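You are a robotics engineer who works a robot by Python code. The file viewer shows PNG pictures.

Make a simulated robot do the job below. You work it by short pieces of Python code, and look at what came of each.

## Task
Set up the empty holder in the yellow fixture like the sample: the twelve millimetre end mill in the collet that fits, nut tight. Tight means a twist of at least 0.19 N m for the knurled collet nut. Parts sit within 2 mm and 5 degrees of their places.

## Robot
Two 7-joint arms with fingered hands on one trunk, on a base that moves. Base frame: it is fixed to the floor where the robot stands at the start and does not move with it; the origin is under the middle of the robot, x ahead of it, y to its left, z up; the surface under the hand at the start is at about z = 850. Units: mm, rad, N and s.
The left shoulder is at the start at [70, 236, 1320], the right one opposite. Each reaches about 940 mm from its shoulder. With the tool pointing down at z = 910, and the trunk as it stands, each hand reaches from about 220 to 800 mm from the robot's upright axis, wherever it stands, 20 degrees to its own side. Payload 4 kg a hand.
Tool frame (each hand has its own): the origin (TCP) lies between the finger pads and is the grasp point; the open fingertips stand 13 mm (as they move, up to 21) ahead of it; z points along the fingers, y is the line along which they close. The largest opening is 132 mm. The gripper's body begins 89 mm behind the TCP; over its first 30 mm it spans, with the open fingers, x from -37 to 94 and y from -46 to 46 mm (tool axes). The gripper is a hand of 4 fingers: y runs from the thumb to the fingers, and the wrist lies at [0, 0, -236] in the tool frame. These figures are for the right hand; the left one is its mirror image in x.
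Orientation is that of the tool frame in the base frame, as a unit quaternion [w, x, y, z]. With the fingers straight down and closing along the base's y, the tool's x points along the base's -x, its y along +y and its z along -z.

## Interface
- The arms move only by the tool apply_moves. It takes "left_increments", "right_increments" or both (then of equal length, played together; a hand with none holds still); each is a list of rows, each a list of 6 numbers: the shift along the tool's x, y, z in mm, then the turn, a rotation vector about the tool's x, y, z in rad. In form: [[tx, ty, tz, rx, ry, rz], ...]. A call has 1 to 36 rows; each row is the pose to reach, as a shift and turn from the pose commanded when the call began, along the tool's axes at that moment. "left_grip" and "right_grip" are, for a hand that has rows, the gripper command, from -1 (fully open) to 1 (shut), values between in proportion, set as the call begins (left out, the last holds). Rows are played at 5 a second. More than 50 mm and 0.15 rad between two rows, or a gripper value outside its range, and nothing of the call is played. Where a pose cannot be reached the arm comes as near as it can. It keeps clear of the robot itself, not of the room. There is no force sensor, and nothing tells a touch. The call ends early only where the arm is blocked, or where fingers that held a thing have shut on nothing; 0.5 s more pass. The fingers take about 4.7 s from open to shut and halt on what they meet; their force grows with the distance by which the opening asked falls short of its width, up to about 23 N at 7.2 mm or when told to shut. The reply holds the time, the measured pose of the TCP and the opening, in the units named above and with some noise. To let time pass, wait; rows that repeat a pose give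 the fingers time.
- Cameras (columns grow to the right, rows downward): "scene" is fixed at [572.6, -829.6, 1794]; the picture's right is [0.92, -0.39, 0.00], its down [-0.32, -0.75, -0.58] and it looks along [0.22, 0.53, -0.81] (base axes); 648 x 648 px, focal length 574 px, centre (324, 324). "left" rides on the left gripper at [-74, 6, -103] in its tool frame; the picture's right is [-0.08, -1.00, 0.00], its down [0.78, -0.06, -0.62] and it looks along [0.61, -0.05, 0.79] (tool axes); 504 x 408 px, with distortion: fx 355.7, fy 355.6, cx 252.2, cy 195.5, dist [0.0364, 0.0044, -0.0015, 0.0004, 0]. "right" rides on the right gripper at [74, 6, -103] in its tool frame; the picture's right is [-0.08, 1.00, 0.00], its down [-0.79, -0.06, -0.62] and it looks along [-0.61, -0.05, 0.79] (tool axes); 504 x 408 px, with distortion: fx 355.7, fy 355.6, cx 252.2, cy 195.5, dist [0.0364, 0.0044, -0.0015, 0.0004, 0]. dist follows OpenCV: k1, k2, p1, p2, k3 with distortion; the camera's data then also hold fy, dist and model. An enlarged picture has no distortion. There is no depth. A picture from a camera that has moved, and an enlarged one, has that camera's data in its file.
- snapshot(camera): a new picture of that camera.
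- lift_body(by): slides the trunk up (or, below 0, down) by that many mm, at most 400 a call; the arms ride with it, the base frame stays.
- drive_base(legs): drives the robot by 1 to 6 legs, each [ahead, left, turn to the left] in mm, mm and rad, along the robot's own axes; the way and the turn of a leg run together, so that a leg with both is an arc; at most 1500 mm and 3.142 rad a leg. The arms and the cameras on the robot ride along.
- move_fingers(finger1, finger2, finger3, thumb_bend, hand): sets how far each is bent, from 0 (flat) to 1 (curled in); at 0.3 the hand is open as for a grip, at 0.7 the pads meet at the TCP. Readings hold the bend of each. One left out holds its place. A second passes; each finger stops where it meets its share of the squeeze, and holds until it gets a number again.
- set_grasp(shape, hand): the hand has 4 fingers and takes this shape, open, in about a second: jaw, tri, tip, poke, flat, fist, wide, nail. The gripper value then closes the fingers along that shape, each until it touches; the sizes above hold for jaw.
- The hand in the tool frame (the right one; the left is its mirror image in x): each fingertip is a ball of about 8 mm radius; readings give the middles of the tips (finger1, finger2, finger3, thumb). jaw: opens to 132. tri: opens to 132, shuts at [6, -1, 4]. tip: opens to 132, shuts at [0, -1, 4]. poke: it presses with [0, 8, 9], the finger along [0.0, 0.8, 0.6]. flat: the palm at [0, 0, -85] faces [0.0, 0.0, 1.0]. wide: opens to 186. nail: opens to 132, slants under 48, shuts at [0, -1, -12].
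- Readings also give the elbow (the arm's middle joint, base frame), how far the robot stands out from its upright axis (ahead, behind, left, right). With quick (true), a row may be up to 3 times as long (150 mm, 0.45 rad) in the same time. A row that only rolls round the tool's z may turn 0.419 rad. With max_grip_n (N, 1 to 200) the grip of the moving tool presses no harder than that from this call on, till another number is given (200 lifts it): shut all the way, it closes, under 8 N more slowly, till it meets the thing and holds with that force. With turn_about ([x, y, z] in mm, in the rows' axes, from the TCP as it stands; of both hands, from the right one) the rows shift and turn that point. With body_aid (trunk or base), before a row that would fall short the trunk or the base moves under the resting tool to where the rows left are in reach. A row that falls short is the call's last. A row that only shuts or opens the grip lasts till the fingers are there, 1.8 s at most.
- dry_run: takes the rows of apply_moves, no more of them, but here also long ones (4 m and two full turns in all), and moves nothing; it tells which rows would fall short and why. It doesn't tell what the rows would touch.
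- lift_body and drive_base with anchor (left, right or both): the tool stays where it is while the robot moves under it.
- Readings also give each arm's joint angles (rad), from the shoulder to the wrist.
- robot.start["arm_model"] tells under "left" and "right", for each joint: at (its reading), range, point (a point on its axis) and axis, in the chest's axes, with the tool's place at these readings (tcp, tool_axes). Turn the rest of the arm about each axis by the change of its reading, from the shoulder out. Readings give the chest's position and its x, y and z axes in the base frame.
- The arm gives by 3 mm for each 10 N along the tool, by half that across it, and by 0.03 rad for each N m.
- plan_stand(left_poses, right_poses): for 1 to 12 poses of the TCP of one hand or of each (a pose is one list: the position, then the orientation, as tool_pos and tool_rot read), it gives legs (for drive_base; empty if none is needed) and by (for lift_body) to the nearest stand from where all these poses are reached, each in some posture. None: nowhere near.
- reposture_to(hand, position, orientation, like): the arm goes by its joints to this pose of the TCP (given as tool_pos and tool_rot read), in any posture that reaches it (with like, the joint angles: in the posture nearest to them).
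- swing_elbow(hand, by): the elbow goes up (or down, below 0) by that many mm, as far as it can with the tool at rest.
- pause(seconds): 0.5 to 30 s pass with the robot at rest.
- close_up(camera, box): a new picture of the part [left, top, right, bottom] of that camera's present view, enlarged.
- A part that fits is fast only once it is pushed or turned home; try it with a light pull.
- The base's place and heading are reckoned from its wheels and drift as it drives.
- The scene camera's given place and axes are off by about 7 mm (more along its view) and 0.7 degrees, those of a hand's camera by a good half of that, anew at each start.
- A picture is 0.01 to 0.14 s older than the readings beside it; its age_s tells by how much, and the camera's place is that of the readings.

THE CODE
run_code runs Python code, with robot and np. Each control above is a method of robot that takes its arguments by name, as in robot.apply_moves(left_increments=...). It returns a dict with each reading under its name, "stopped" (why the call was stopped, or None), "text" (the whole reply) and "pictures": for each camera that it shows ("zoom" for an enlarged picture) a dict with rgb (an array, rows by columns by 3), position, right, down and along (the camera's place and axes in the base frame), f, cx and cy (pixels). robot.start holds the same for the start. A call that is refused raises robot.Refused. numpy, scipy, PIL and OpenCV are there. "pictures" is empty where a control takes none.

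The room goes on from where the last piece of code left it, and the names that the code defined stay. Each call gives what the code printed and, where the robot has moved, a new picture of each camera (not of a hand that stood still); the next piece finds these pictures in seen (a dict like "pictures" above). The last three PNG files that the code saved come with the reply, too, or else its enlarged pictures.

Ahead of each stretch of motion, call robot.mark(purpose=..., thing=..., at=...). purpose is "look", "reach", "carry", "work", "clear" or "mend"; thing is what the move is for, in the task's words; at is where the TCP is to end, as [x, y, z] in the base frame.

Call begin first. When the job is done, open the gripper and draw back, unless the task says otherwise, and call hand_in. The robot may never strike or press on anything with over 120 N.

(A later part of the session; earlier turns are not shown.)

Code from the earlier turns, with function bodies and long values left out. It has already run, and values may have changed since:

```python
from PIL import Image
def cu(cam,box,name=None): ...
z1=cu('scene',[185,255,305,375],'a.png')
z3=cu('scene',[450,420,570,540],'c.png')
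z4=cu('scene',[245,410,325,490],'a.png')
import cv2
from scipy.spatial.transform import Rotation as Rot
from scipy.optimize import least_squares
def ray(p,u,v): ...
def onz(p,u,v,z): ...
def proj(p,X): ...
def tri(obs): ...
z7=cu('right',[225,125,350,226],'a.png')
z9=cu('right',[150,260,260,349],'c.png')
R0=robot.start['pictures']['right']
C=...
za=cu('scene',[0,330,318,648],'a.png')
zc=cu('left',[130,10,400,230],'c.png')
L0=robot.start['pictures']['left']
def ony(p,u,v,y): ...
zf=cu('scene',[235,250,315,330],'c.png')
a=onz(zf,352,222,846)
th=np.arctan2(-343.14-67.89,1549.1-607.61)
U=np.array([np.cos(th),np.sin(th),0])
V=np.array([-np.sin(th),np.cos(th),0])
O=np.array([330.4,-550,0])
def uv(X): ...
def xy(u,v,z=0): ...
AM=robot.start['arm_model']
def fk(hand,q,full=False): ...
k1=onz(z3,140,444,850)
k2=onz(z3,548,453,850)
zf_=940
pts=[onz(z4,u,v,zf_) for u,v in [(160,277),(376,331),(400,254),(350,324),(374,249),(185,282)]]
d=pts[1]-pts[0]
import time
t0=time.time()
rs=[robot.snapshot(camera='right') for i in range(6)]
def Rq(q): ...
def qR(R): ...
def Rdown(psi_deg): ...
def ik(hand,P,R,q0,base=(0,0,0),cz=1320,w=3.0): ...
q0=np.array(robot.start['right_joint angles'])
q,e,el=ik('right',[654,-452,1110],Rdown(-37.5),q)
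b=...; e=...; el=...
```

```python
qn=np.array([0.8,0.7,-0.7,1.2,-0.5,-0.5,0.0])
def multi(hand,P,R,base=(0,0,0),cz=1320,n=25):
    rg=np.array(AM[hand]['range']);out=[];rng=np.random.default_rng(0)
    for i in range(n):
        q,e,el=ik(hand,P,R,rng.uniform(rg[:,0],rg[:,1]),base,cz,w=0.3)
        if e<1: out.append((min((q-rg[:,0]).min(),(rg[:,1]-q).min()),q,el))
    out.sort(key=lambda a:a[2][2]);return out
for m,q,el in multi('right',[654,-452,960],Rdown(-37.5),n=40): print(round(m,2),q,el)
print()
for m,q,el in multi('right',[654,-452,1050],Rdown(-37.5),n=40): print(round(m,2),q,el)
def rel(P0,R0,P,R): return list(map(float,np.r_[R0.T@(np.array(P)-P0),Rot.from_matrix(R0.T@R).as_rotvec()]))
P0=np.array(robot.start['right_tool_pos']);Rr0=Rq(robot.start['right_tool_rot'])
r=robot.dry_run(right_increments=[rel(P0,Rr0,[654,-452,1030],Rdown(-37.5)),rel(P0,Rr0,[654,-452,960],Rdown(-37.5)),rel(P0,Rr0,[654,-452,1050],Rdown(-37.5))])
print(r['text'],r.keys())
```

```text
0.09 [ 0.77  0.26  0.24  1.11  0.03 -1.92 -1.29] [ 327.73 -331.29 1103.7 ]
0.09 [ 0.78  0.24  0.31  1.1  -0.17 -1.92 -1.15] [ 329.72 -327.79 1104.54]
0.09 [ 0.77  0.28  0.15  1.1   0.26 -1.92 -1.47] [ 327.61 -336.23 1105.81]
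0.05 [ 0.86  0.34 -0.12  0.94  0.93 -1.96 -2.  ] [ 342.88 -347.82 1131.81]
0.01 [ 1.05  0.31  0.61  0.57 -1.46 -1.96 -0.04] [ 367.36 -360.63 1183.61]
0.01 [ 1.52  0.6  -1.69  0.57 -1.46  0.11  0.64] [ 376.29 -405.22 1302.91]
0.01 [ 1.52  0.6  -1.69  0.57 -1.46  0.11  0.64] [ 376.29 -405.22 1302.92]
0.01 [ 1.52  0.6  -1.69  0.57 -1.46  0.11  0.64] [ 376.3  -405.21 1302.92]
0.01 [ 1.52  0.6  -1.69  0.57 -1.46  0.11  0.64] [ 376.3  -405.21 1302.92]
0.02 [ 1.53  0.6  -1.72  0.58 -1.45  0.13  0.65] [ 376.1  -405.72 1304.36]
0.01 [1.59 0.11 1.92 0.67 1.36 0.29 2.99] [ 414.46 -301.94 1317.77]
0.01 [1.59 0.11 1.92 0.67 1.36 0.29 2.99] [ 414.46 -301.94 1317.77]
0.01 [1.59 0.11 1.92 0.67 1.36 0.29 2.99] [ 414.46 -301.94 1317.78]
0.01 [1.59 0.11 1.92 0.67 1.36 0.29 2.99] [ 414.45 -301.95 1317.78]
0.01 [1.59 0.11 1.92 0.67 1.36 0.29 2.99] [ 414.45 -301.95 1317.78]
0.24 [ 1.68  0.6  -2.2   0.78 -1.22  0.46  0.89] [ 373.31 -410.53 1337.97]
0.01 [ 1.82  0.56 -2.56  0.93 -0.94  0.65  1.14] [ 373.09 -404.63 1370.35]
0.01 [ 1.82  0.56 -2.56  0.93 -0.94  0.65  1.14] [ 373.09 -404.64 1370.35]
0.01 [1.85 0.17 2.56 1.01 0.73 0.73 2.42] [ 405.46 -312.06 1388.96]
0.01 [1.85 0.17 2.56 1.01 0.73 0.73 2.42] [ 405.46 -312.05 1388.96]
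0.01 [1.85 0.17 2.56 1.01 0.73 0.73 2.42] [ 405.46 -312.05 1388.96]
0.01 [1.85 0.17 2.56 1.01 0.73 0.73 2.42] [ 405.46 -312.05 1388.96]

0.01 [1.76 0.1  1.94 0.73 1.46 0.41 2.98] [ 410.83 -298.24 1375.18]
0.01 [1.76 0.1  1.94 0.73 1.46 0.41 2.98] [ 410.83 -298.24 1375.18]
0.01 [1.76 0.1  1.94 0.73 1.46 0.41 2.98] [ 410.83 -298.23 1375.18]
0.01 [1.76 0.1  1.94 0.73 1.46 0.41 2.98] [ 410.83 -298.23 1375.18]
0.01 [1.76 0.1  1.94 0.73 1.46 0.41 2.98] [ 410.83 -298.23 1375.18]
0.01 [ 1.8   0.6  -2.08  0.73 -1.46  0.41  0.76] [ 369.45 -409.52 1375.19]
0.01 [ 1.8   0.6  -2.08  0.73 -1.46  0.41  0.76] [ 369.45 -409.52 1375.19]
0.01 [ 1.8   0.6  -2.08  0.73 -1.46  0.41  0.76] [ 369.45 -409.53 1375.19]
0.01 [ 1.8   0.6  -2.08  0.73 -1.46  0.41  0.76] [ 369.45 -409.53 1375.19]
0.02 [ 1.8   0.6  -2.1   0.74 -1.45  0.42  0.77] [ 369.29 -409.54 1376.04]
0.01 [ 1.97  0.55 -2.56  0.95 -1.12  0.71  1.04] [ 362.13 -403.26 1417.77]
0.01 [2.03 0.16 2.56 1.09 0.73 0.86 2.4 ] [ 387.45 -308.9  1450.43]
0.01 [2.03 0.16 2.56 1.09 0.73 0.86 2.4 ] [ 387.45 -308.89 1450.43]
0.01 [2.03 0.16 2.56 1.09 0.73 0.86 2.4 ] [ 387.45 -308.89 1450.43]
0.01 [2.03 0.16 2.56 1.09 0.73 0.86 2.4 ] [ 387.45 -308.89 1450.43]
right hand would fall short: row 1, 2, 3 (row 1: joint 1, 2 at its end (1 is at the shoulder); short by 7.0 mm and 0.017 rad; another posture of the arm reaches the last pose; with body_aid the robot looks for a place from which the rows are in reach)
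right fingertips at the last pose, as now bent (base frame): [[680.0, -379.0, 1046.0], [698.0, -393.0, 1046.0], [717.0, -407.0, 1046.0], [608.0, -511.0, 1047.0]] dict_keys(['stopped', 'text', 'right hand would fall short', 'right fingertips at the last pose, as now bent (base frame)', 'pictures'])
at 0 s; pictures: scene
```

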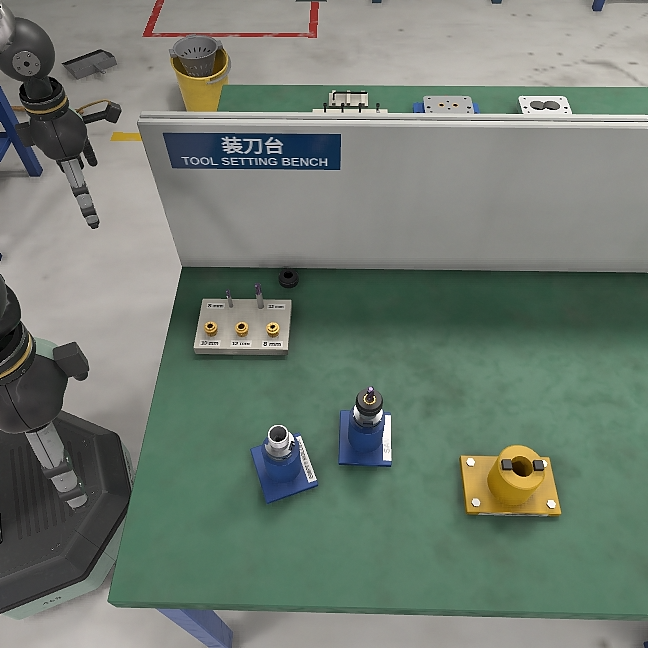

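```python
def rv(a,t):
    K=np.array([[0,-a[2],a[1]],[a[2],0,-a[0]],[-a[1],a[0],0]]);return np.eye(3)+np.sin(t)*K+(1-np.cos(t))*K@K
_M={h:(np.array(AM[h]['point']),np.array(AM[h]['axis'])/np.linalg.norm(AM[h]['axis'],axis=1)[:,None],np.array(AM[h]['at']),np.array(AM[h]['tcp']),np.array(AM[h]['tool_axes']).T,np.array(AM[h]['range'])) for h in ['left','right']}
def fk(hand,q,full=False):
    PT,AX,AT,TC,TA,_=_M[hand];R=np.eye(3);t=np.zeros(3);pts=[];axs=[]
    for i in range(7):
        p=PT[i];a=AX[i];pts.append(R@p+t);axs.append(R@a);Ri=rv(a,q[i]-AT[i]);t=R@(p-Ri@p)+t;R=R@Ri
    return (R@TC+t,R@TA,np.array(pts),np.array(axs)) if full else (R@TC+t,R@TA)
def ikm(hand,Pc,Rc,q0,it=60,use7=False,gain=0.05):
    rg=_M[hand][5];q=np.array(q0,float)
    for k in range(it):
        p,r,pts,ax=fk(hand,q,True)
        J=np.r_[np.cross(ax,p-pts).T/300,ax.T]
        e=np.r_[(Pc-p)/300,cv2.Rodrigues(Rc@r.T)[0].ravel()]
        Jp=J.T@np.linalg.inv(J@J.T+1e-3*np.eye(6))
        g=np.exp(-6*(q-rg[:,0]))-np.exp(-6*(rg[:,1]-q))
        if not use7: g[6]=0
        n=np.linalg.svd(J)[2][-1]
        dq=Jp@e+(n*(n@g)/np.abs(g).sum()*gain*3 if k<it-5 else 0)
        q=q+dq*min(1,0.3/np.abs(dq).max())
    m=np.minimum(q-rg[:,0],rg[:,1]-q)
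    return q,np.linalg.norm(e)*300,(m if use7 else m[:6]).min(),pts[3]
qB=np.array([1.68,0.6,-2.0,1.2,-1.22,0.3,0.89])
sh=np.array([66,-233.6,0.8])
t0=time.time()
for dz in [-50,-150,-250,-350]:
    print('wrist dz',dz)
    for r_ in [250,350,450,550,620]:
        row=[]
        for ang in [-75,-50,-25,0,25,50]:
            P=sh+[r_*np.cos(np.radians(ang)),r_*np.sin(np.radians(ang)),dz-236]
            q,e,m,el=ikm('right',P,Rdown(0),qB,it=40)
            row.append('%5.2f(j2 %.1f)'%(m,q[1]) if e<2 else '     --      ')
        print(r_,*row)
print(time.time()-t0)
```

```text
wrist dz -50
250 -0.07(j2 2.4) -0.12(j2 1.9) -0.08(j2 1.4) -0.07(j2 0.9) -0.07(j2 0.5) -0.07(j2 0.1)
350  0.25(j2 2.3) -0.16(j2 1.8)  0.04(j2 1.3)  0.28(j2 0.8)  0.27(j2 0.4)  0.27(j2 -0.0)
450  0.37(j2 2.2) -0.22(j2 1.6)  0.13(j2 1.1)  0.31(j2 0.7)  0.44(j2 0.2)  0.24(j2 -0.2)
550 -0.01(j2 1.9) -0.04(j2 1.4)  0.18(j2 0.9)  0.30(j2 0.5)  0.40(j2 0.0)  0.05(j2 -0.4)
620 -0.19(j2 1.5)  0.06(j2 1.1)  0.17(j2 0.7)  0.26(j2 0.2)  0.22(j2 -0.2) -0.19(j2 -0.6)
wrist dz -150
250  0.06(j2 2.2)  0.06(j2 1.8)  0.06(j2 1.4)  0.06(j2 0.9)  0.06(j2 0.5)  0.06(j2 0.0)
350  0.36(j2 2.2)  0.17(j2 1.8)  0.21(j2 1.3)  0.33(j2 0.8)  0.37(j2 0.4)  0.33(j2 -0.1)
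450  0.53(j2 2.0)  0.12(j2 1.6)  0.26(j2 1.1)  0.36(j2 0.7)  0.43(j2 0.2)  0.21(j2 -0.2)
550  0.36(j2 1.8)  0.19(j2 1.4)  0.30(j2 0.9)  0.36(j2 0.5)  0.39(j2 0.0)  0.03(j2 -0.4)
620  0.17(j2 1.5)  0.25(j2 1.1)  0.29(j2 0.7)  0.32(j2 0.2)  0.20(j2 -0.2) -0.23(j2 -0.6)
wrist dz -250
250  0.25(j2 2.0)  0.26(j2 1.7)  0.27(j2 1.3)  0.27(j2 0.9)  0.27(j2 0.5)  0.27(j2 0.1)
350  0.52(j2 1.9)  0.50(j2 1.6)  0.40(j2 1.2)  0.40(j2 0.8)  0.41(j2 0.4)  0.34(j2 -0.1)
450  0.73(j2 1.8)  0.44(j2 1.5)  0.41(j2 1.1)  0.42(j2 0.6)  0.42(j2 0.2)  0.21(j2 -0.2)
550  0.71(j2 1.7)  0.43(j2 1.3)  0.42(j2 0.9)  0.41(j2 0.4)  0.39(j2 -0.0)  0.00(j2 -0.4)
620  0.58(j2 1.4)  0.42(j2 1.0)  0.34(j2 0.5)  0.27(j2 0.1)  0.07(j2 -0.3) -0.35(j2 -0.8)
wrist dz -350
250  0.50(j2 1.6)  0.52(j2 1.5)  0.53(j2 1.2)  0.51(j2 0.9)  0.43(j2 0.5)  0.36(j2 0.2)
350  0.75(j2 1.6)  0.75(j2 1.4)  0.58(j2 1.1)  0.50(j2 0.7)  0.45(j2 0.4)  0.36(j2 0.0)
450  0.98(j2 1.6)  0.67(j2 1.3)  0.56(j2 1.0)  0.50(j2 0.6)  0.45(j2 0.2)  0.23(j2 -0.2)
550  0.88(j2 1.4)  0.62(j2 1.1)  0.53(j2 0.7)  0.48(j2 0.3)  0.29(j2 -0.1) -0.08(j2 -0.5)
620      --            --            --            --            --            --      
0.9573154449462891
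at 0 s; pictures: none, as the robot has not moved
```

```python
from scipy.spatial.transform import Slerp
LOG=[];CMD={}
def pose(r,h='right'): return np.array(r[h+'_tool_pos'],float),Rq(r[h+'_tool_rot'])
def show(r,h='right'):
    global last
    last=r;LOG.append(r)
    P,R=pose(r,h)
    print('t',r['t'],'stopped',r['stopped'],'| pos',P,'yaw %.2f'%np.degrees(np.arctan2(-R[1,0],-R[0,0])),'z axis',R[:,2]*1000,'open',r[h+'_opening'])
    print('  q',r[h+'_joint angles'],'elbow',r[h+'_elbow'],'chest',r['chest position'],'base',r['robot x, y, heading'])
    print('  tips',r[h+'_fingertips'],'bend',r[h+'_bend'])
    if h in CMD: print('  meas-cmd',P-CMD[h][0],Rot.from_matrix(R@CMD[h][1].T).as_rotvec()*1000)
def path(h,wps,v=40,w=0.12,blend=0.0,n=None,start=None):
    # smooth path through waypoints [(P,R),...], corners rounded by blend mm, eased at both ends
    P0,R0=start or CMD[h];Ps=[P0]+[np.array(p,float) for p,_ in wps];Rs=[R0]+[r for _,r in wps]
    L=[max(np.linalg.norm(Ps[i+1]-Ps[i]),np.linalg.norm(Rot.from_matrix(Rs[i].T@Rs[i+1]).as_rotvec())*v/w,1e-3) for i in range(len(wps))]
    S=np.r_[0,np.cumsum(L)];sl=Slerp(S,Rot.from_matrix(np.array(Rs)));Ps=np.array(Ps)
    if n is None: n=int(np.ceil(S[-1]/v))+2
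    sp=np.ones(n)
    for i,f in enumerate([0.33,0.7]):
        if i<n: sp[i]=min(sp[i],f);sp[-1-i]=min(sp[-1-i],f)
    ss=np.cumsum(sp)/sp.sum()*S[-1];out=[]
    for s in ss:
        s=min(s,S[-1]);b=min(blend,s,S[-1]-s);k=np.linspace(s-b,s+b,21)
        out.append((np.array([np.interp(k,S,Ps[:,j]).mean() for j in range(3)]),sl(s).as_matrix()))
    return out
def rows(h,pp): return [rel(*CMD[h],P,R) for P,R in pp]
def go(h,pp,grip=None,**kw):
    a={h+'_increments':rows(h,pp)}
    if grip is not None: a[h+'_grip']=grip
    r=robot.apply_moves(**a,**kw);CMD[h]=pp[-1];show(r,h)
    if r['stopped']: print(r['text'])
    return r
def dry(h,pp): print(robot.dry_run(**{h+'_increments':rows(h,pp)})['text'])
robot.mark(purpose='reach',thing='empty holder',at=[654,-452,968])
r=robot.lift_body(by=100);show(r);show(r,'left')
CMD['left']=pose(r,'left');CMD['right']=pose(r)
pl=path('left',[([400,420,1260],Rdown(100))],v=45,w=0.14);print(len(pl));dry('left',pl)
q,e,m,el=ikm('right',np.array([654,-452,1090])-np.array(r['chest position']),Rdown(-37.5),qB);print(q,e,m,el)
```

```text
t 1.8 stopped None | pos [ 419.9 -477.7 1323.3] yaw 0.00 z axis [  -4.      4.   -999.98] open 132.0
  q [-0.052, 2.433, -0.019, 1.894, -1.131, 0.773, 0.52] elbow [116.3, -461.1, 1679.7] chest [5.0, -2.9, 1420.7] base [0.5, 1.3, -0.002]
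  tips [[22.7, 74.1, 5.8], [0.4, 74.0, 5.6], [-23.2, 74.1, 5.0], [0.1, -74.9, 4.3]] bend [0.3, 0.3, 0.3, 0.3]
t 1.8 stopped None | pos [ 486.     3.3 1248.7] yaw 0.00 z axis [  -6.      4.   -999.97] open 131.7
  q [2.159, 0.185, -1.878, 1.73, -1.29, 0.541, -1.611] elbow [362.2, 268.2, 1601.7] chest [5.0, -2.9, 1420.7] base [0.5, 1.3, -0.002]
  tips [[-23.5, 73.7, 4.9], [-0.4, 73.9, 4.6], [22.8, 74.2, 5.2], [0.3, -76.0, 4.1]] bend [0.3, 0.3, 0.3, 0.3]
15
left hand would fall short: row 13, 14, 15 (row 13: joint 3, 5 at its end (1 is at the shoulder); short by 4.0 mm and 0.017 rad; another posture of the arm reaches the last pose; with body_aid the robot looks for a place from which the rows are in reach)
left fingertips at the last pose, as now bent (base frame): [[321.0, 432.0, 1254.0], [325.0, 409.0, 1254.0], [329.0, 386.0, 1255.0], [472.0, 435.0, 1256.0]]
[ 1.76  0.6  -2.27  0.82 -1.23  0.51  0.91] 1.2710574864626038e-13 0.23579657985040048 [ 365.11 -408.73   40.13]
at 2 s; pictures: scene, right, left
```

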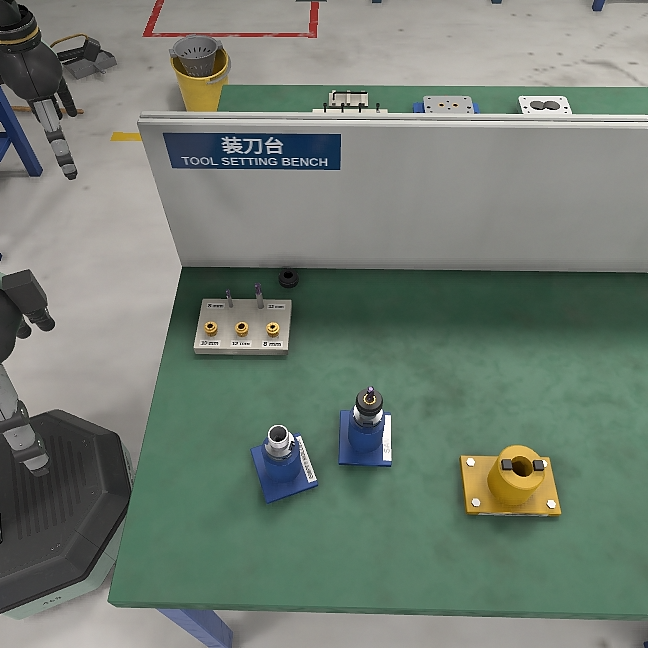

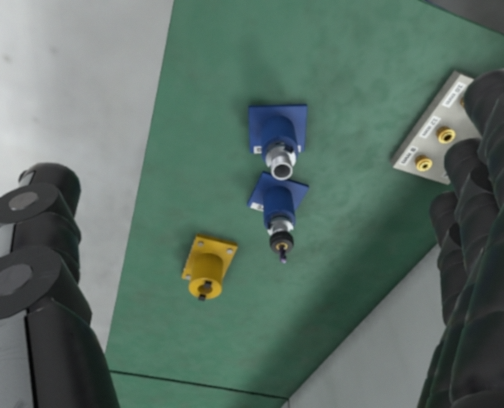

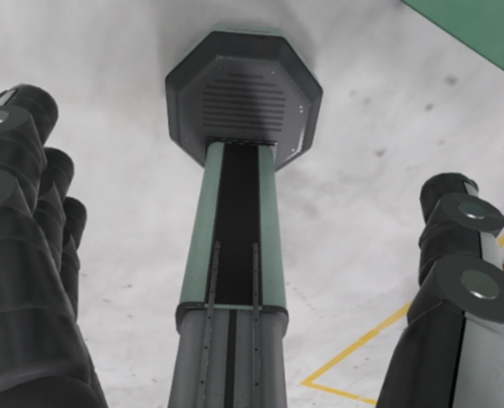

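```python
def camrel(r,p,h='right'):
    P,R=pose(r,h);Rc=np.c_[p['right'],p['down'],p['along']]
    return R.T@(p['position']-P),Rot.from_matrix(R.T@Rc).as_rotvec()*1000
print(camrel(robot.start,R0),camrel(last,seen['right']));print(R0['position'],seen['right']['position'],seen['right']['along']*1000)
print(camrel(robot.start,L0,'left'),camrel(last,seen['left'],'left'))
R1=seen['right']
y1=cu('right',[225,95,335,184],'a.png');y2=cu('right',[160,228,260,309],'b.png');y3=cu('right',[365,80,500,189],'c.png')
Rl=Rot.from_rotvec(np.radians(15)*np.array([0.3,-0.954,0])).as_matrix()@Rdown(100)
pl=path('left',[([440,380,1260],Rl)],v=45,w=0.14);print(len(pl));dry('left',pl)
```

```text
(array([  74.8 ,    5.9 , -101.14]), array([-503.72, -549.11, 1581.89])) (array([  74.61,    6.61, -102.58]), array([-504.38, -548.61, 1580.26]))
[ 344.2 -470.7 1326.9] [ 345.7 -471.5 1426.2] [ 612.9  -46.5 -788.8]
(array([ -75.58,    4.02, -104.49]), array([ -500.46,   546.89, -1581.31])) (array([ -74.88,    6.81, -103.62]), array([ -499.66,   545.5 , -1580.66]))
15
every row is in reach
left fingertips at the last pose, as now bent (base frame): [[364.0, 393.0, 1237.0], [369.0, 370.0, 1236.0], [373.0, 348.0, 1235.0], [511.0, 395.0, 1276.0]]
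at 2 s; pictures: scene, a.png, b.png, c.png
```

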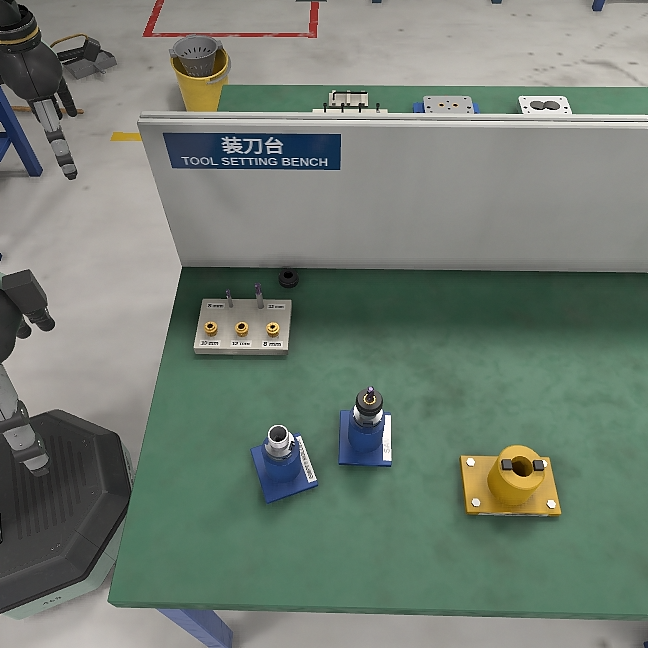

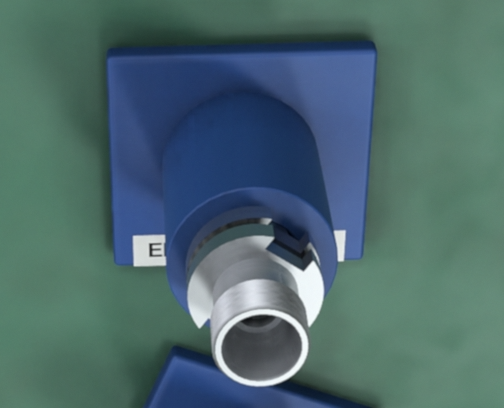

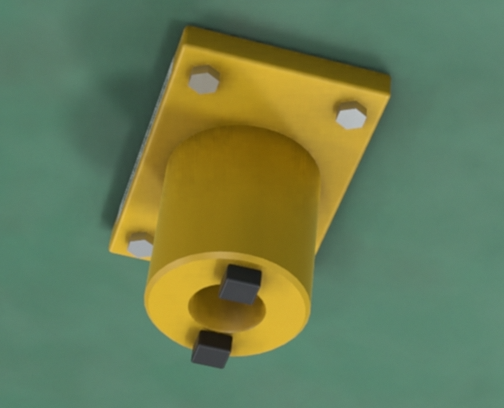

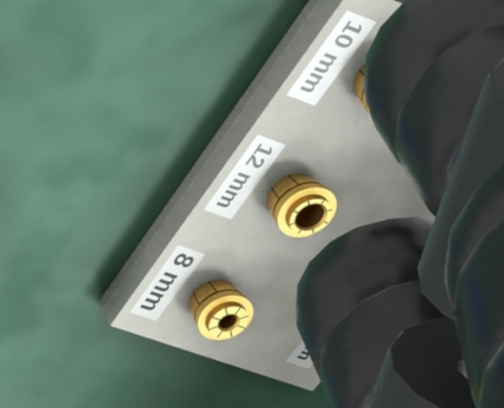

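```python
MREL=[camrel(robot.start,R0),camrel(last,R1)]
robot.mark(purpose='clear',thing='left hand, out of the way of the back wall',at=[440,380,1260])
r=go('left',pl)
robot.mark(purpose='reach',thing='empty holder',at=[654,-452,965])
r=robot.set_grasp(shape='tip',hand='right');show(r)
Pp=np.array([640.,-441,1085]);Rp=Rdown(-37.5)
q,e,m,el=ikm('right',Pp-np.array(r['chest position']),Rp,qB);print(q,m)
r=robot.reposture_to(hand='right',position=list(Pp),orientation=qR(Rp),like=list(q));CMD['right']=(Pp,Rp);show(r);print(r['text'])
```

```text
t 6.0 stopped None | pos [ 437.9  383.5 1260.8] yaw 100.11 z axis [ 249.81   72.29 -965.59] open 131.7
  q [2.754, 1.201, -2.423, 2.267, -1.47, 0.209, -0.469] elbow [147.9, 553.8, 1545.8] chest [4.5, 0.4, 1419.1] base [0.5, 1.3, -0.002]
  tips [[-23.5, 73.7, 4.9], [-0.4, 73.9, 4.6], [22.8, 74.2, 5.2], [0.3, -76.0, 4.1]] bend [0.3, 0.3, 0.3, 0.3]
  meas-cmd [-2.1  3.5  0.8] [-4.91 -2.81 -2.46]
t 6.9 stopped None | pos [ 418.5 -475.7 1325.4] yaw 0.00 z axis [  -4.      2.   -999.99] open 132.1
  q [-0.056, 2.435, -0.021, 1.888, -1.131, 0.775, 0.517] elbow [115.6, -458.5, 1681.2] chest [4.5, 0.5, 1419.1] base [0.5, 1.3, -0.002]
  tips [[23.7, 100.8, -10.8], [0.4, 74.0, 5.6], [-23.2, 99.9, -10.5], [-0.1, -75.6, 3.6]] bend [0.03, 0.3, 0.03, 0.25]
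  meas-cmd [-1.4  2.   2.1] [-2. -0.  0.]
[ 1.79  0.66 -2.25  0.96 -1.22  0.45  0.98] 0.24876906943741783
t 12.0 stopped None | pos [ 639.8 -439.9 1084.4] yaw -37.20 z axis [   -1.9      0.64 -1000.  ] open 132.0
  q [1.784, 0.681, -2.178, 0.977, -1.258, 0.398, 0.96] elbow [352.1, -437.4, 1460.0] chest [4.5, 1.4, 1419.7] base [0.5, 1.3, -0.002]
  tips [[23.6, 102.5, -11.7], [0.4, 74.0, 5.6], [-22.8, 101.9, -12.4], [-0.1, -75.6, 3.6]] bend [0.02, 0.3, 0.02, 0.3]
  meas-cmd [-0.2  1.1 -0.6] [0.64 1.89 5.31]
t: 12.0
left_tool_pos: [438.2, 383.3, 1260.9]
left_tool_rot: [-0.108, 0.759, -0.638, 0.074]
left_opening: 131.7
left_shape: jaw
left_bend: [0.3, 0.3, 0.3, 0.3]
left_fingertips: [[-23.5, 73.7, 4.9], [-0.4, 73.9, 4.6], [22.8, 74.2, 5.2], [0.3, -76.0, 4.1]]
left_joint angles: [2.759, 1.203, -2.421, 2.272, -1.473, 0.211, -0.468]
left_elbow: [144.8, 552.7, 1544.1]
right_tool_pos: [639.8, -439.9, 1084.4]
right_tool_rot: [-0.001, 0.319, 0.948, 0.0]
right_opening: 132.0
right_shape: tip
right_bend: [0.02, 0.3, 0.02, 0.3]
right_fingertips: [[23.6, 102.5, -11.7], [0.4, 74.0, 5.6], [-22.8, 101.9, -12.4], [-0.1, -75.6, 3.6]]
right_joint angles: [1.784, 0.681, -2.178, 0.977, -1.258, 0.398, 0.96]
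right_elbow: [352.1, -437.4, 1460.0]
trunk travel left (down, up): [-899.0, 41.0]
robot x, y, heading: [0.5, 1.3, -0.002]
stands out: [734.0, 288.0, 633.0, 516.0]
chest position: [4.5, 1.4, 1419.7]
chest axes: [[1.0, 0.0, -0.0035], [0.0, 1.0, -0.0002], [0.0035, 0.0002, 1.0]]
at 12 s; pictures: scene, right, left
```

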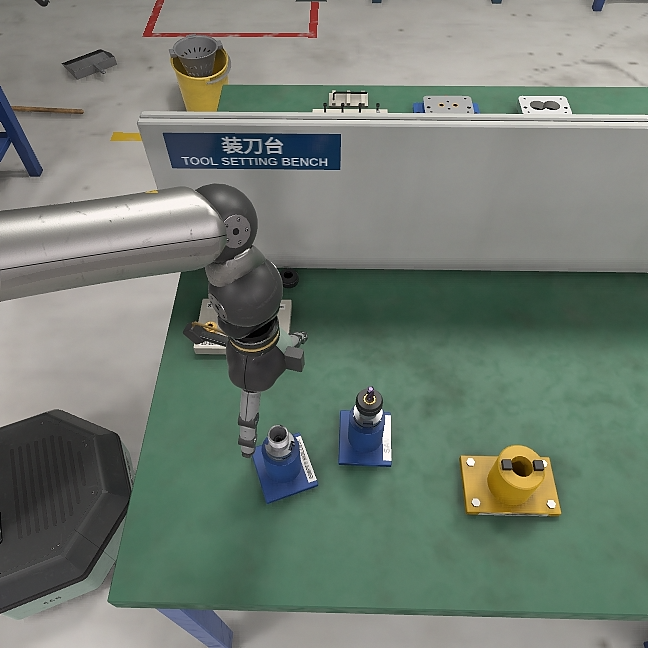

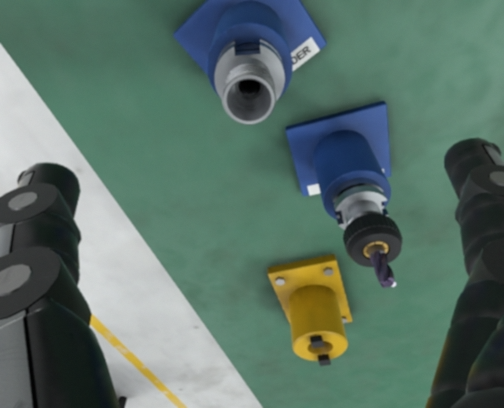

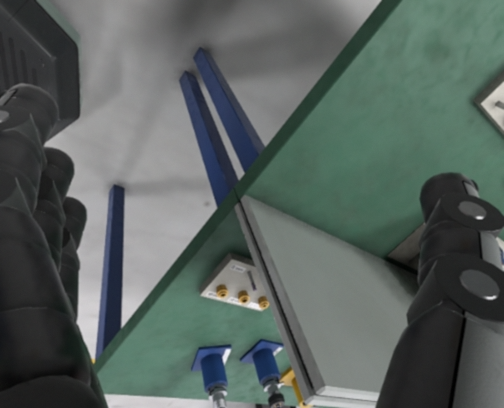

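```python
L2=seen['left'];R2=seen['right'];S2=seen['scene'];MREL.append(camrel(last,R2));print(MREL[-1])
for u,v in [(110,187),(125,187),(179,80),(187,70),(196,77),(200,47)]: print(uv(onz(L2,u,v,0)))
x1=cu('right',[165,0,335,138],'a.png');x2=cu('right',[275,90,425,300],'b.png');x3=cu('right',[240,250,390,371],'c.png')
x4=cu('right',[310,190,435,291]);x5=cu('right',[0,140,110,229]);x6=cu('right',[404,120,504,201]);x7=cu('scene',[215,385,323,493])
```

```text
(array([  73.85,    6.68, -102.26]), array([-507.29, -546.17, 1581.35]))
[10.42 55.32  0.  ]
[64.22 82.77 -0.  ]
[ 20.54 612.24   0.  ]
[ 26.37 660.22   0.  ]
[ 68.26 656.39   0.  ]
[ 23.17 755.61   0.  ]
at 12 s; pictures: a.png, b.png, c.png
```

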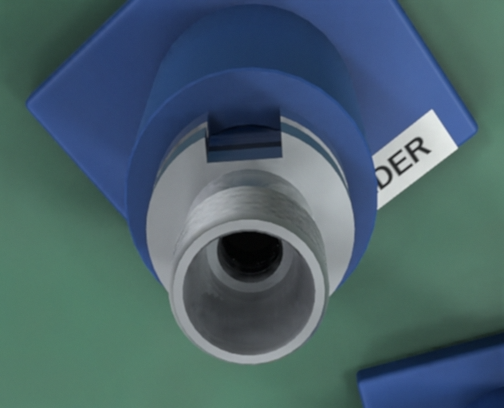

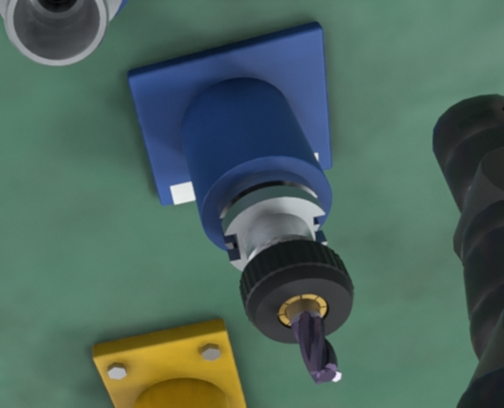

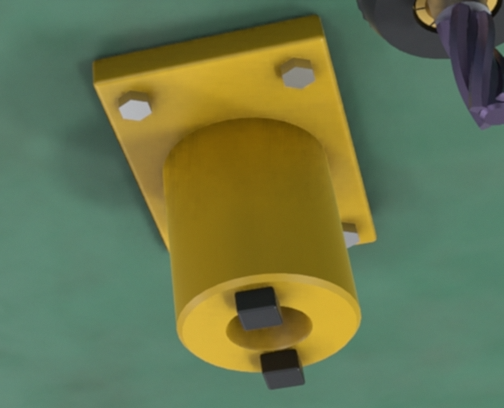

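```python
from PIL import ImageDraw
def circ(c,r,n=90,ax=(0,0,1)):
    a=np.array(ax,float);a/=np.linalg.norm(a);e1=np.cross([0,1,0],a);e1/=np.linalg.norm(e1);e2=np.cross(a,e1)
    t=np.linspace(0,2*np.pi,n,endpoint=False);return np.array(c)+r*(np.outer(np.cos(t),e1)+np.outer(np.sin(t),e2))
def overlay(p,sets,name,s=2,gam=1.0):
    rgb=(255*(p['rgb']/255.)**gam).astype(np.uint8)
    im=Image.fromarray(rgb);im=im.resize((im.width*s,im.height*s),Image.BICUBIC);d=ImageDraw.Draw(im)
    cols=['red','cyan','yellow','magenta','lime','orange']
    for i,X in enumerate(sets):
        for u,v in proj(p,X): d.ellipse([u*s-1,v*s-1,u*s+.6,v*s+.6],fill=cols[i%6])
    im.save(name)
P,R=pose(last);tips=np.array(last['right_fingertips'])@R.T+P
def ball(p,c,r=8): return circ(c,r,40,np.array(c)-p['position'])
overlay(x5,[ball(x5,tips[3])],'a.png',gam=0.6);overlay(x6,[ball(x6,tips[1])],'b.png',gam=0.6);overlay(x7,[ball(x7,tips[3])],'c.png',s=1)
```

```text
at 12 s; pictures: a.png, b.png, c.png
```

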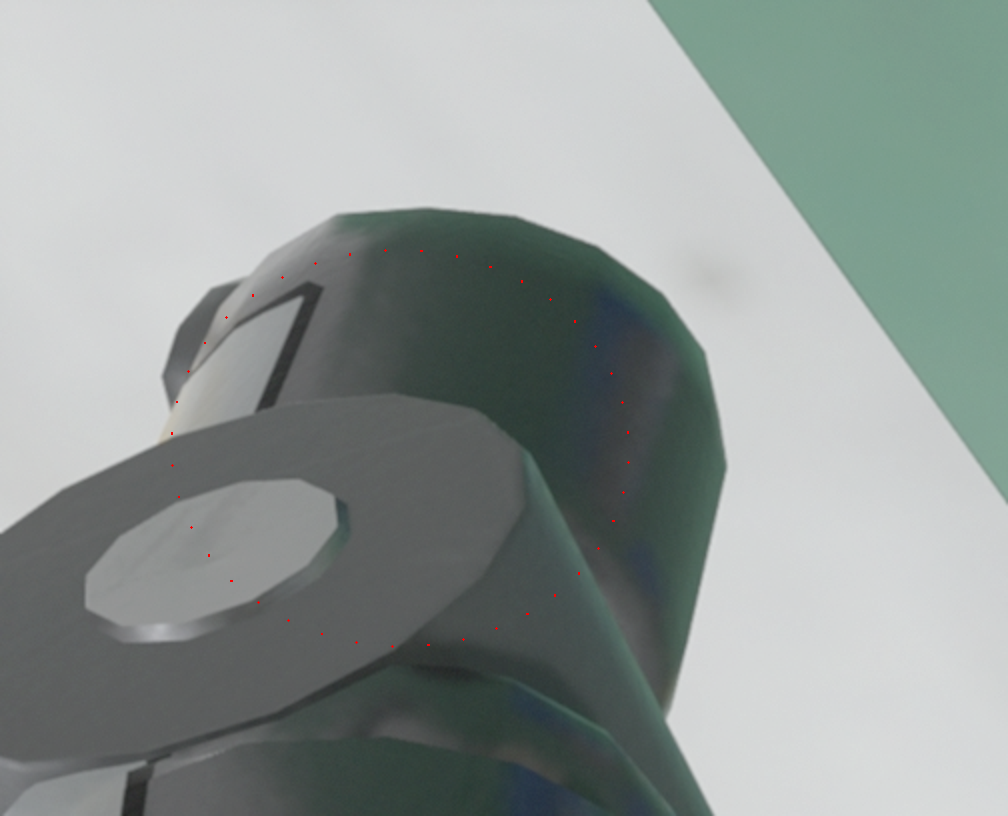

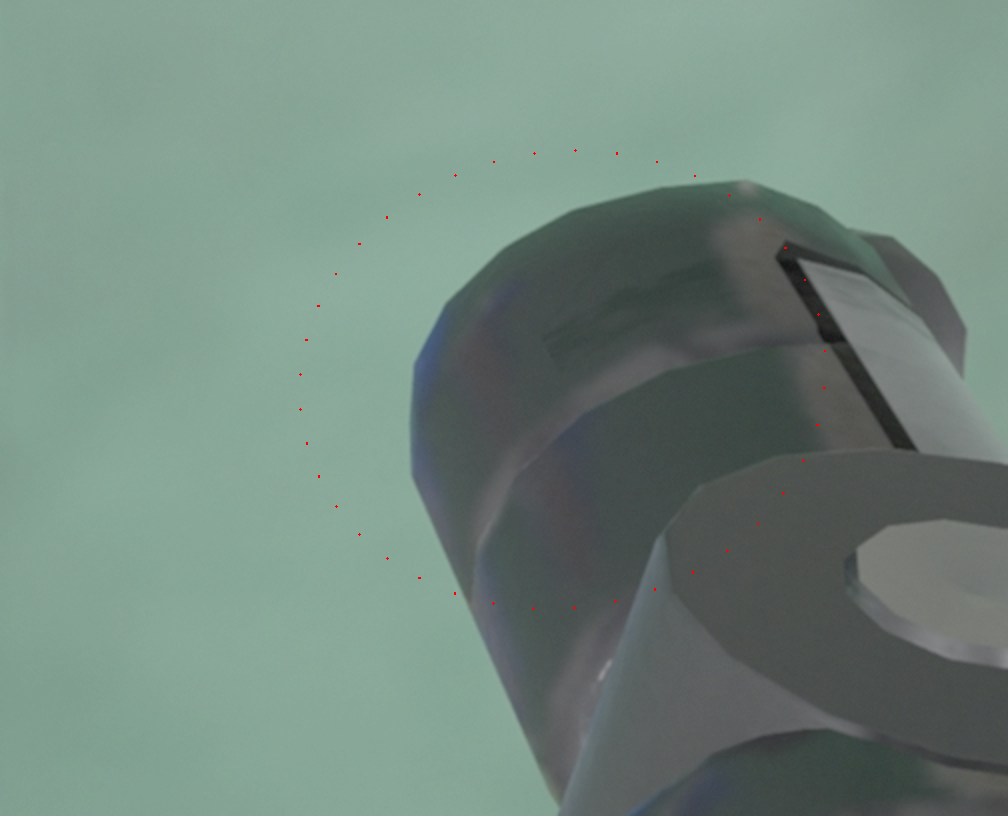

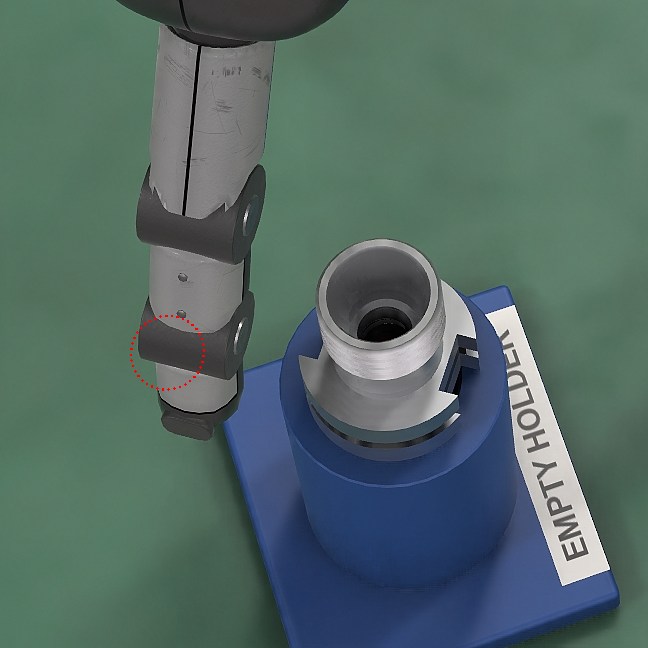

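```python
# nominal mount (tool frame)
Mt=np.array([74.2,6.2,-102.6]);MR=Rot.from_rotvec(np.mean([m[1] for m in MREL],0)/1000).as_matrix()
def camR(p):
    u,_,vt=np.linalg.svd(np.c_[p['right'],p['down'],p['along']]);return u@vt
def toolof(p):
    R=camR(p)@MR.T;return p['position']-R@Mt,R
def isS(p): return abs(p['position'][2]-1794)<1e-3
def cor(p,xh=None,xs=None):
    xh=XH if xh is None else xh;xs=XS if xs is None else xs
    q=dict(p);Rc=camR(p)
    if isS(p): pos=p['position']+xs[:3];Rn=Rot.from_rotvec(xs[3:]/1000).as_matrix()@Rc
    else:
        Rt=Rc@MR.T;pos=p['position']+Rt@xh[:3];Rn=Rt@Rot.from_rotvec(xh[3:]/1000).as_matrix()@MR
    q.update(position=pos,right=Rn[:,0],down=Rn[:,1],along=Rn[:,2]);return q
C['pl1']+=[(y1,376,49)];C['pl2']+=[(y1,364,256),(x1,477,132)];C['pl3']+=[(y1,114,264)];C['pl4']+=[(y1,108,55),(x1,28,108)]
C['b1']+=[(y2,204,81),(x3,134,109)];C['b2']+=[(y2,351,117),(x3,298,77)];C['b3']+=[(y2,141,247)]
C['k1']+=[(y2,240,290),(x3,261,316)];C['k2']+=[(y2,209,356),(x3,285,378)]
C['htop']+=[(y1,260,347),(x1,248,290)];C['snut']+=[(x2,303,310)]
C['c12']=[(z1,305,385),(y3,310,215)];C['c8']=[(z1,473,387),(y3,227,322)]
C['lab']=[(z4,452,210),(x1,433,110),(z7,332,210),(y1,345,230)]
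C['lab2']=[(z4,515,588),(z7,119,214),(y1,133,235)]
C['lab']=[(z4,452,210),(x1,458,146),(z7,330,238),(y1,344,258)]
names=list(C);X0=np.array([tri(C[n])[0] for n in names])
thS=np.array([(335,215),(430,208),(515,217),(597,247),(663,293),(705,353),(726,465)])/2
fiS=np.array([(412,470),(414,367),(445,304),(503,250),(575,210),(660,188),(745,181),(820,208)])/2
Pt,Rt=toolof(x5);tipW=np.array([[0,74,5.2],[0,-75.7,4]])@Rt.T+Pt
def res(x,det=False):
    xh,xs=x[:6],x[6:12];X=x[13:].reshape(-1,3);out=[]
    for n,Xn in zip(names,X):
        for p,u,v in C[n]:
            c=cor(p,xh,xs);e=(proj(c,Xn)[0]-[u,v])/p['f']*np.linalg.norm(Xn-c['position']);out+=list(e/0.4)
            if det: print(n,e,end='; ')
        if det: print()
    for p,Sx,T in [(x5,thS,tipW[1]),(x6,fiS,tipW[0])]:
        c=cor(p,xh,xs)
        for u,v in Sx:
            o,d=ray(c,u,v);out.append((np.linalg.norm(np.cross(T-o,d))-x[12])/0.8)
    if det: print(np.array(out[-15:])*0.8)
    c=cor(x7,xh,xs);out+=list((proj(c,tipW[1])[0]-[198,392])/6)
    return np.r_[out,xh[:3]/3,xh[3:]/5,xs[:3]/7,xs[3:]/10,(x[12]-8.3)/0.5]
s=least_squares(res,np.r_[np.zeros(12),8,X0.ravel()],loss='soft_l1');XH=s.x[:6];XS=s.x[6:12]
cov=np.linalg.inv(s.jac.T@s.jac);print(XH,XS,s.x[12],np.sqrt(np.diag(cov))[:13]);res(s.x,True)
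for n,X in zip(names,s.x[13:].reshape(-1,3)): print(n,X)
```

```text
[ -0.46  -2.8    1.68   7.86  -4.35 -12.84] [ 2.16 11.48 -1.9  -2.01  1.55 13.69] 8.371968814233838 [0.53 0.47 0.91 1.39 1.01 2.16 3.39 2.6  2.07 2.93 3.24 2.76 0.42]
pl1 [ 0.02 -0.03]; pl1 [-0.19  0.11]; pl1 [ 0.15 -0.14]; 
pl2 [-0.18 -0.42]; pl2 [-0.92 -0.63]; pl2 [-1.07  0.51]; pl2 [ 0.54 -0.22]; 
pl3 [-0.09  0.43]; pl3 [-0.04 -0.02]; pl3 [0.42 0.27]; 
pl4 [ 0.03 -0.12]; pl4 [-0.43  0.17]; pl4 [-0.2   0.05]; pl4 [ 0.14 -1.12]; 
b1 [-0.12  0.01]; b1 [0.04 0.12]; b1 [-0.58  0.05]; b1 [ 0.23 -0.21]; 
b2 [ 0.03 -0.1 ]; b2 [0.32 0.08]; b2 [-0.42  0.04]; b2 [-0.12 -0.17]; 
b3 [ 0.01 -0.01]; b3 [0.3  0.11]; b3 [-0.32 -0.14]; 
k1 [ 0.16 -0.23]; k1 [ 0.22 -0.16]; k1 [ 0.02 -0.01]; k1 [-0.56  0.1 ]; 
k2 [0.13 0.21]; k2 [0.93 0.07]; k2 [0.29 0.04]; k2 [-1.04  0.07]; 
htop [-0.01  0.19]; htop [ 0.15 -0.06]; htop [ 0.44 -0.13]; htop [-0.09  0.89]; 
stip [0.01 0.2 ]; stip [0.16 0.08]; 
snut [ 0.09 -0.  ]; snut [ 0.33 -0.05]; snut [-0.22  0.1 ]; 
c12 [0.01 0.18]; c12 [0.12 0.07]; 
c8 [0.02 0.32]; c8 [0.2  0.12]; 
lab [-0.25 -0.16]; lab [0.23 0.38]; lab [-0.23 -1.01]; lab [0.01 0.11]; 
lab2 [ 0.07 -0.32]; lab2 [-0.16 -0.02]; lab2 [-0.07 -0.16]; 
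[ 0.53 -0.27 -0.51 -0.42 -0.03  0.32  1.02 -0.1   0.1   0.14 -0.02 -0.1  -0.13  0.11 -0.11]
pl1 [ 605.28 -401.25  855.63]
pl2 [ 694.3  -404.63  856.18]
pl3 [ 690.17 -503.86  858.75]
pl4 [ 601.82 -500.66  855.32]
b1 [ 914.97 -630.75  866.92]
b2 [ 942.44 -568.01  866.34]
b3 [1027.3  -678.76  866.13]
k1 [ 961.16 -612.43  945.49]
k2 [1006.63 -632.45  945.27]
htop [ 647.09 -451.98  985.1 ]
stip [ 797.08 -454.26 1028.26]
snut [ 797.69 -454.52  995.86]
c12 [ 664.62 -168.76  885.96]
c8 [ 719.58 -193.8   888.2 ]
lab [ 694.04 -411.66  856.7 ]
lab2 [ 676.58 -495.85  858.97]
at 12 s; pictures: none, as the robot has not moved
```

```python
from scipy.ndimage import map_coordinates,gaussian_filter
def edges(p,X,w=5,sig=1.0,minm=2.0,sign=0):
    uvp=proj(p,X);T=np.roll(uvp,-1,0)-np.roll(uvp,1,0);N=np.c_[T[:,1],-T[:,0]];N/=np.linalg.norm(N,axis=1)[:,None]
    if ((uvp-uvp.mean(0))*N).sum()<0: N=-N
    im=gaussian_filter(p['rgb'].astype(float),(sig,sig,0));t=np.arange(-w,w+.01,.25);out=np.full((len(X),2),np.nan)
    for i,(c,n) in enumerate(zip(uvp,N)):
        q=c+np.outer(t,n)
        if q.min()<1 or q[:,0].max()>im.shape[1]-1 or q[:,1].max()>im.shape[0]-1: continue
        pr=np.stack([map_coordinates(im[...,k],[q[:,1]-.5,q[:,0]-.5],order=1) for k in range(3)],1)
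        gv=np.gradient(gaussian_filter(pr,(2,0)),axis=0)*4
        g=np.linalg.norm(gv,axis=1) if sign==0 else sign*gv.sum(1)/1.7
        j=g.argmax()
        if 1<j<len(t)-2 and g[j]>minm: out[i]=q[j]
    return out
def arc(n,a0,a1):
    t=np.arange(n)*360/n;return (t-a0)%360<=(a1-a0)
def cpts(p,c,r,arcs=None,n=120,**k):
    e=edges(p,circ(c,r,n),**k);m=~np.isnan(e[:,0])
    if arcs: m&=np.any([arc(n,*a) for a in arcs],0)
    return e[m]
def onzs(p,E,z):
    E=np.array(E,float);d=np.outer((E[:,0]-p['cx'])/p['f'],p['right'])+np.outer((E[:,1]-p['cy'])/p['f'],p['down'])+p['along']
    return p['position']+d*((z-p['position'][2])/d[:,2])[:,None]
def fitc(p,E,z=None,r=None,z0=None):
    zz=z if z is not None else z0;Q=onzs(p,E,zz)[:,:2]
    A=np.c_[2*Q,np.ones(len(Q))];s=np.linalg.lstsq(A,(Q**2).sum(1),rcond=None)[0];r0=np.sqrt(s[2]+s[0]**2+s[1]**2)
    def un(x): return x[:2],(z if z is not None else x[2]),(r if r is not None else x[2])
    def f(x):
        c,z_,r_=un(x);return np.linalg.norm(onzs(p,E,z_)[:,:2]-c,axis=1)-r_
    s=least_squares(f,[s[0],s[1],r0 if z is not None else zz],loss='cauchy',f_scale=0.12);c,z_,r_=un(s.x)
    return np.r_[c,z_],round(float(r_),2),round(float(np.median(np.abs(s.fun))),3),len(E)
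def dots(p,sets,name,s=2,gam=1.0):
    overlay(p,[onzs(p,E,0) for E in sets],name,s,gam)
for p in [x1,x7,z4,z7,y1]:
    c=cor(p);E=cpts(c,[647.1,-452,985],13.2,w=7 if p is x1 else 4,sign=1);print(fitc(c,E,z=985))
c=cor(x1);cs=cor(z4)
print('flange corner',tri([(cs,160,277),(c,208,122)]),tri([(cs,185,282),(c,207,163)]))
for z in [950,953,956]:
    a=onzs(c,[(207,163),(283,158),(208,138),(281,133),(146,220),(354,215)],z);d=a[1]-a[0];print(z,a[:,:2].ravel(),np.degrees(np.arctan2(d[1],d[0]))-90,np.linalg.norm(d),np.linalg.norm(a[4]-a[5]))
    a=onzs(cs,[(160,277),(376,331),(400,254)],z);d=a[1]-a[0];print('   scene',(a[0]+a[2])/2,np.degrees(np.arctan2(d[1],d[0])),np.linalg.norm(a[0]-a[2]),np.linalg.norm(a[1]-a[2]))
H=np.array([647.1,-452,0])
M=[circ(H+[0,0,985],13.2),circ(H+[0,0,984],16),circ(H+[0,0,970],16),circ(H+[0,0,953],23),circ(H+[0,0,937],23),circ(H+[0,0,935],31)]
overlay(c,M,'a.png');overlay(cs,M,'b.png')
```

```text
(array([ 647.39, -451.9 ,  985.  ]), 13.16, 0.027, 120)
(array([ 646.94, -451.77,  985.  ]), 13.14, 0.076, 120)
(array([ 646.95, -451.73,  985.  ]), 13.17, 0.043, 120)
(array([ 647.56, -451.7 ,  985.  ]), 13.04, 0.056, 120)
(array([ 647.83, -451.87,  985.  ]), 13.03, 0.037, 120)
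flange corner (array([ 624.63, -443.71,  948.38]), [0.502636350904456, 0.5026363509044713]) (array([ 629.12, -448.54,  953.33]), [0.1612842391177577, 0.16128423911761414])
950 [ 629.94 -449.32  639.88 -436.18  626.25 -445.63  635.65 -433.17  630.16 -468.09  659.67 -432.14] -37.121667788892324 16.479280480125215 46.511810558359926
   scene [ 647.37 -450.78  950.  ] -36.71428928414924 46.50843046727213 16.350152265493996
953 [ 629.35 -448.59  639.17 -435.62  625.71 -444.95  634.99 -432.65  629.57 -467.13  658.7  -431.63] -37.1216677888922 16.269013193686206 45.91834337359609
   scene [ 647.11 -452.09  953.  ] -36.71428928414934 46.342742790459596 16.29190435823976
956 [ 628.76 -447.87  638.45 -435.06  625.16 -444.28  634.33 -432.13  628.98 -466.16  657.74 -431.13] -37.12166778889199 16.058745907247037 45.32487618883218
   scene [ 646.85 -453.4   956.  ] -36.71428928414913 46.177055113647164 16.23365645098541
at 12 s; pictures: a.png, b.png
```

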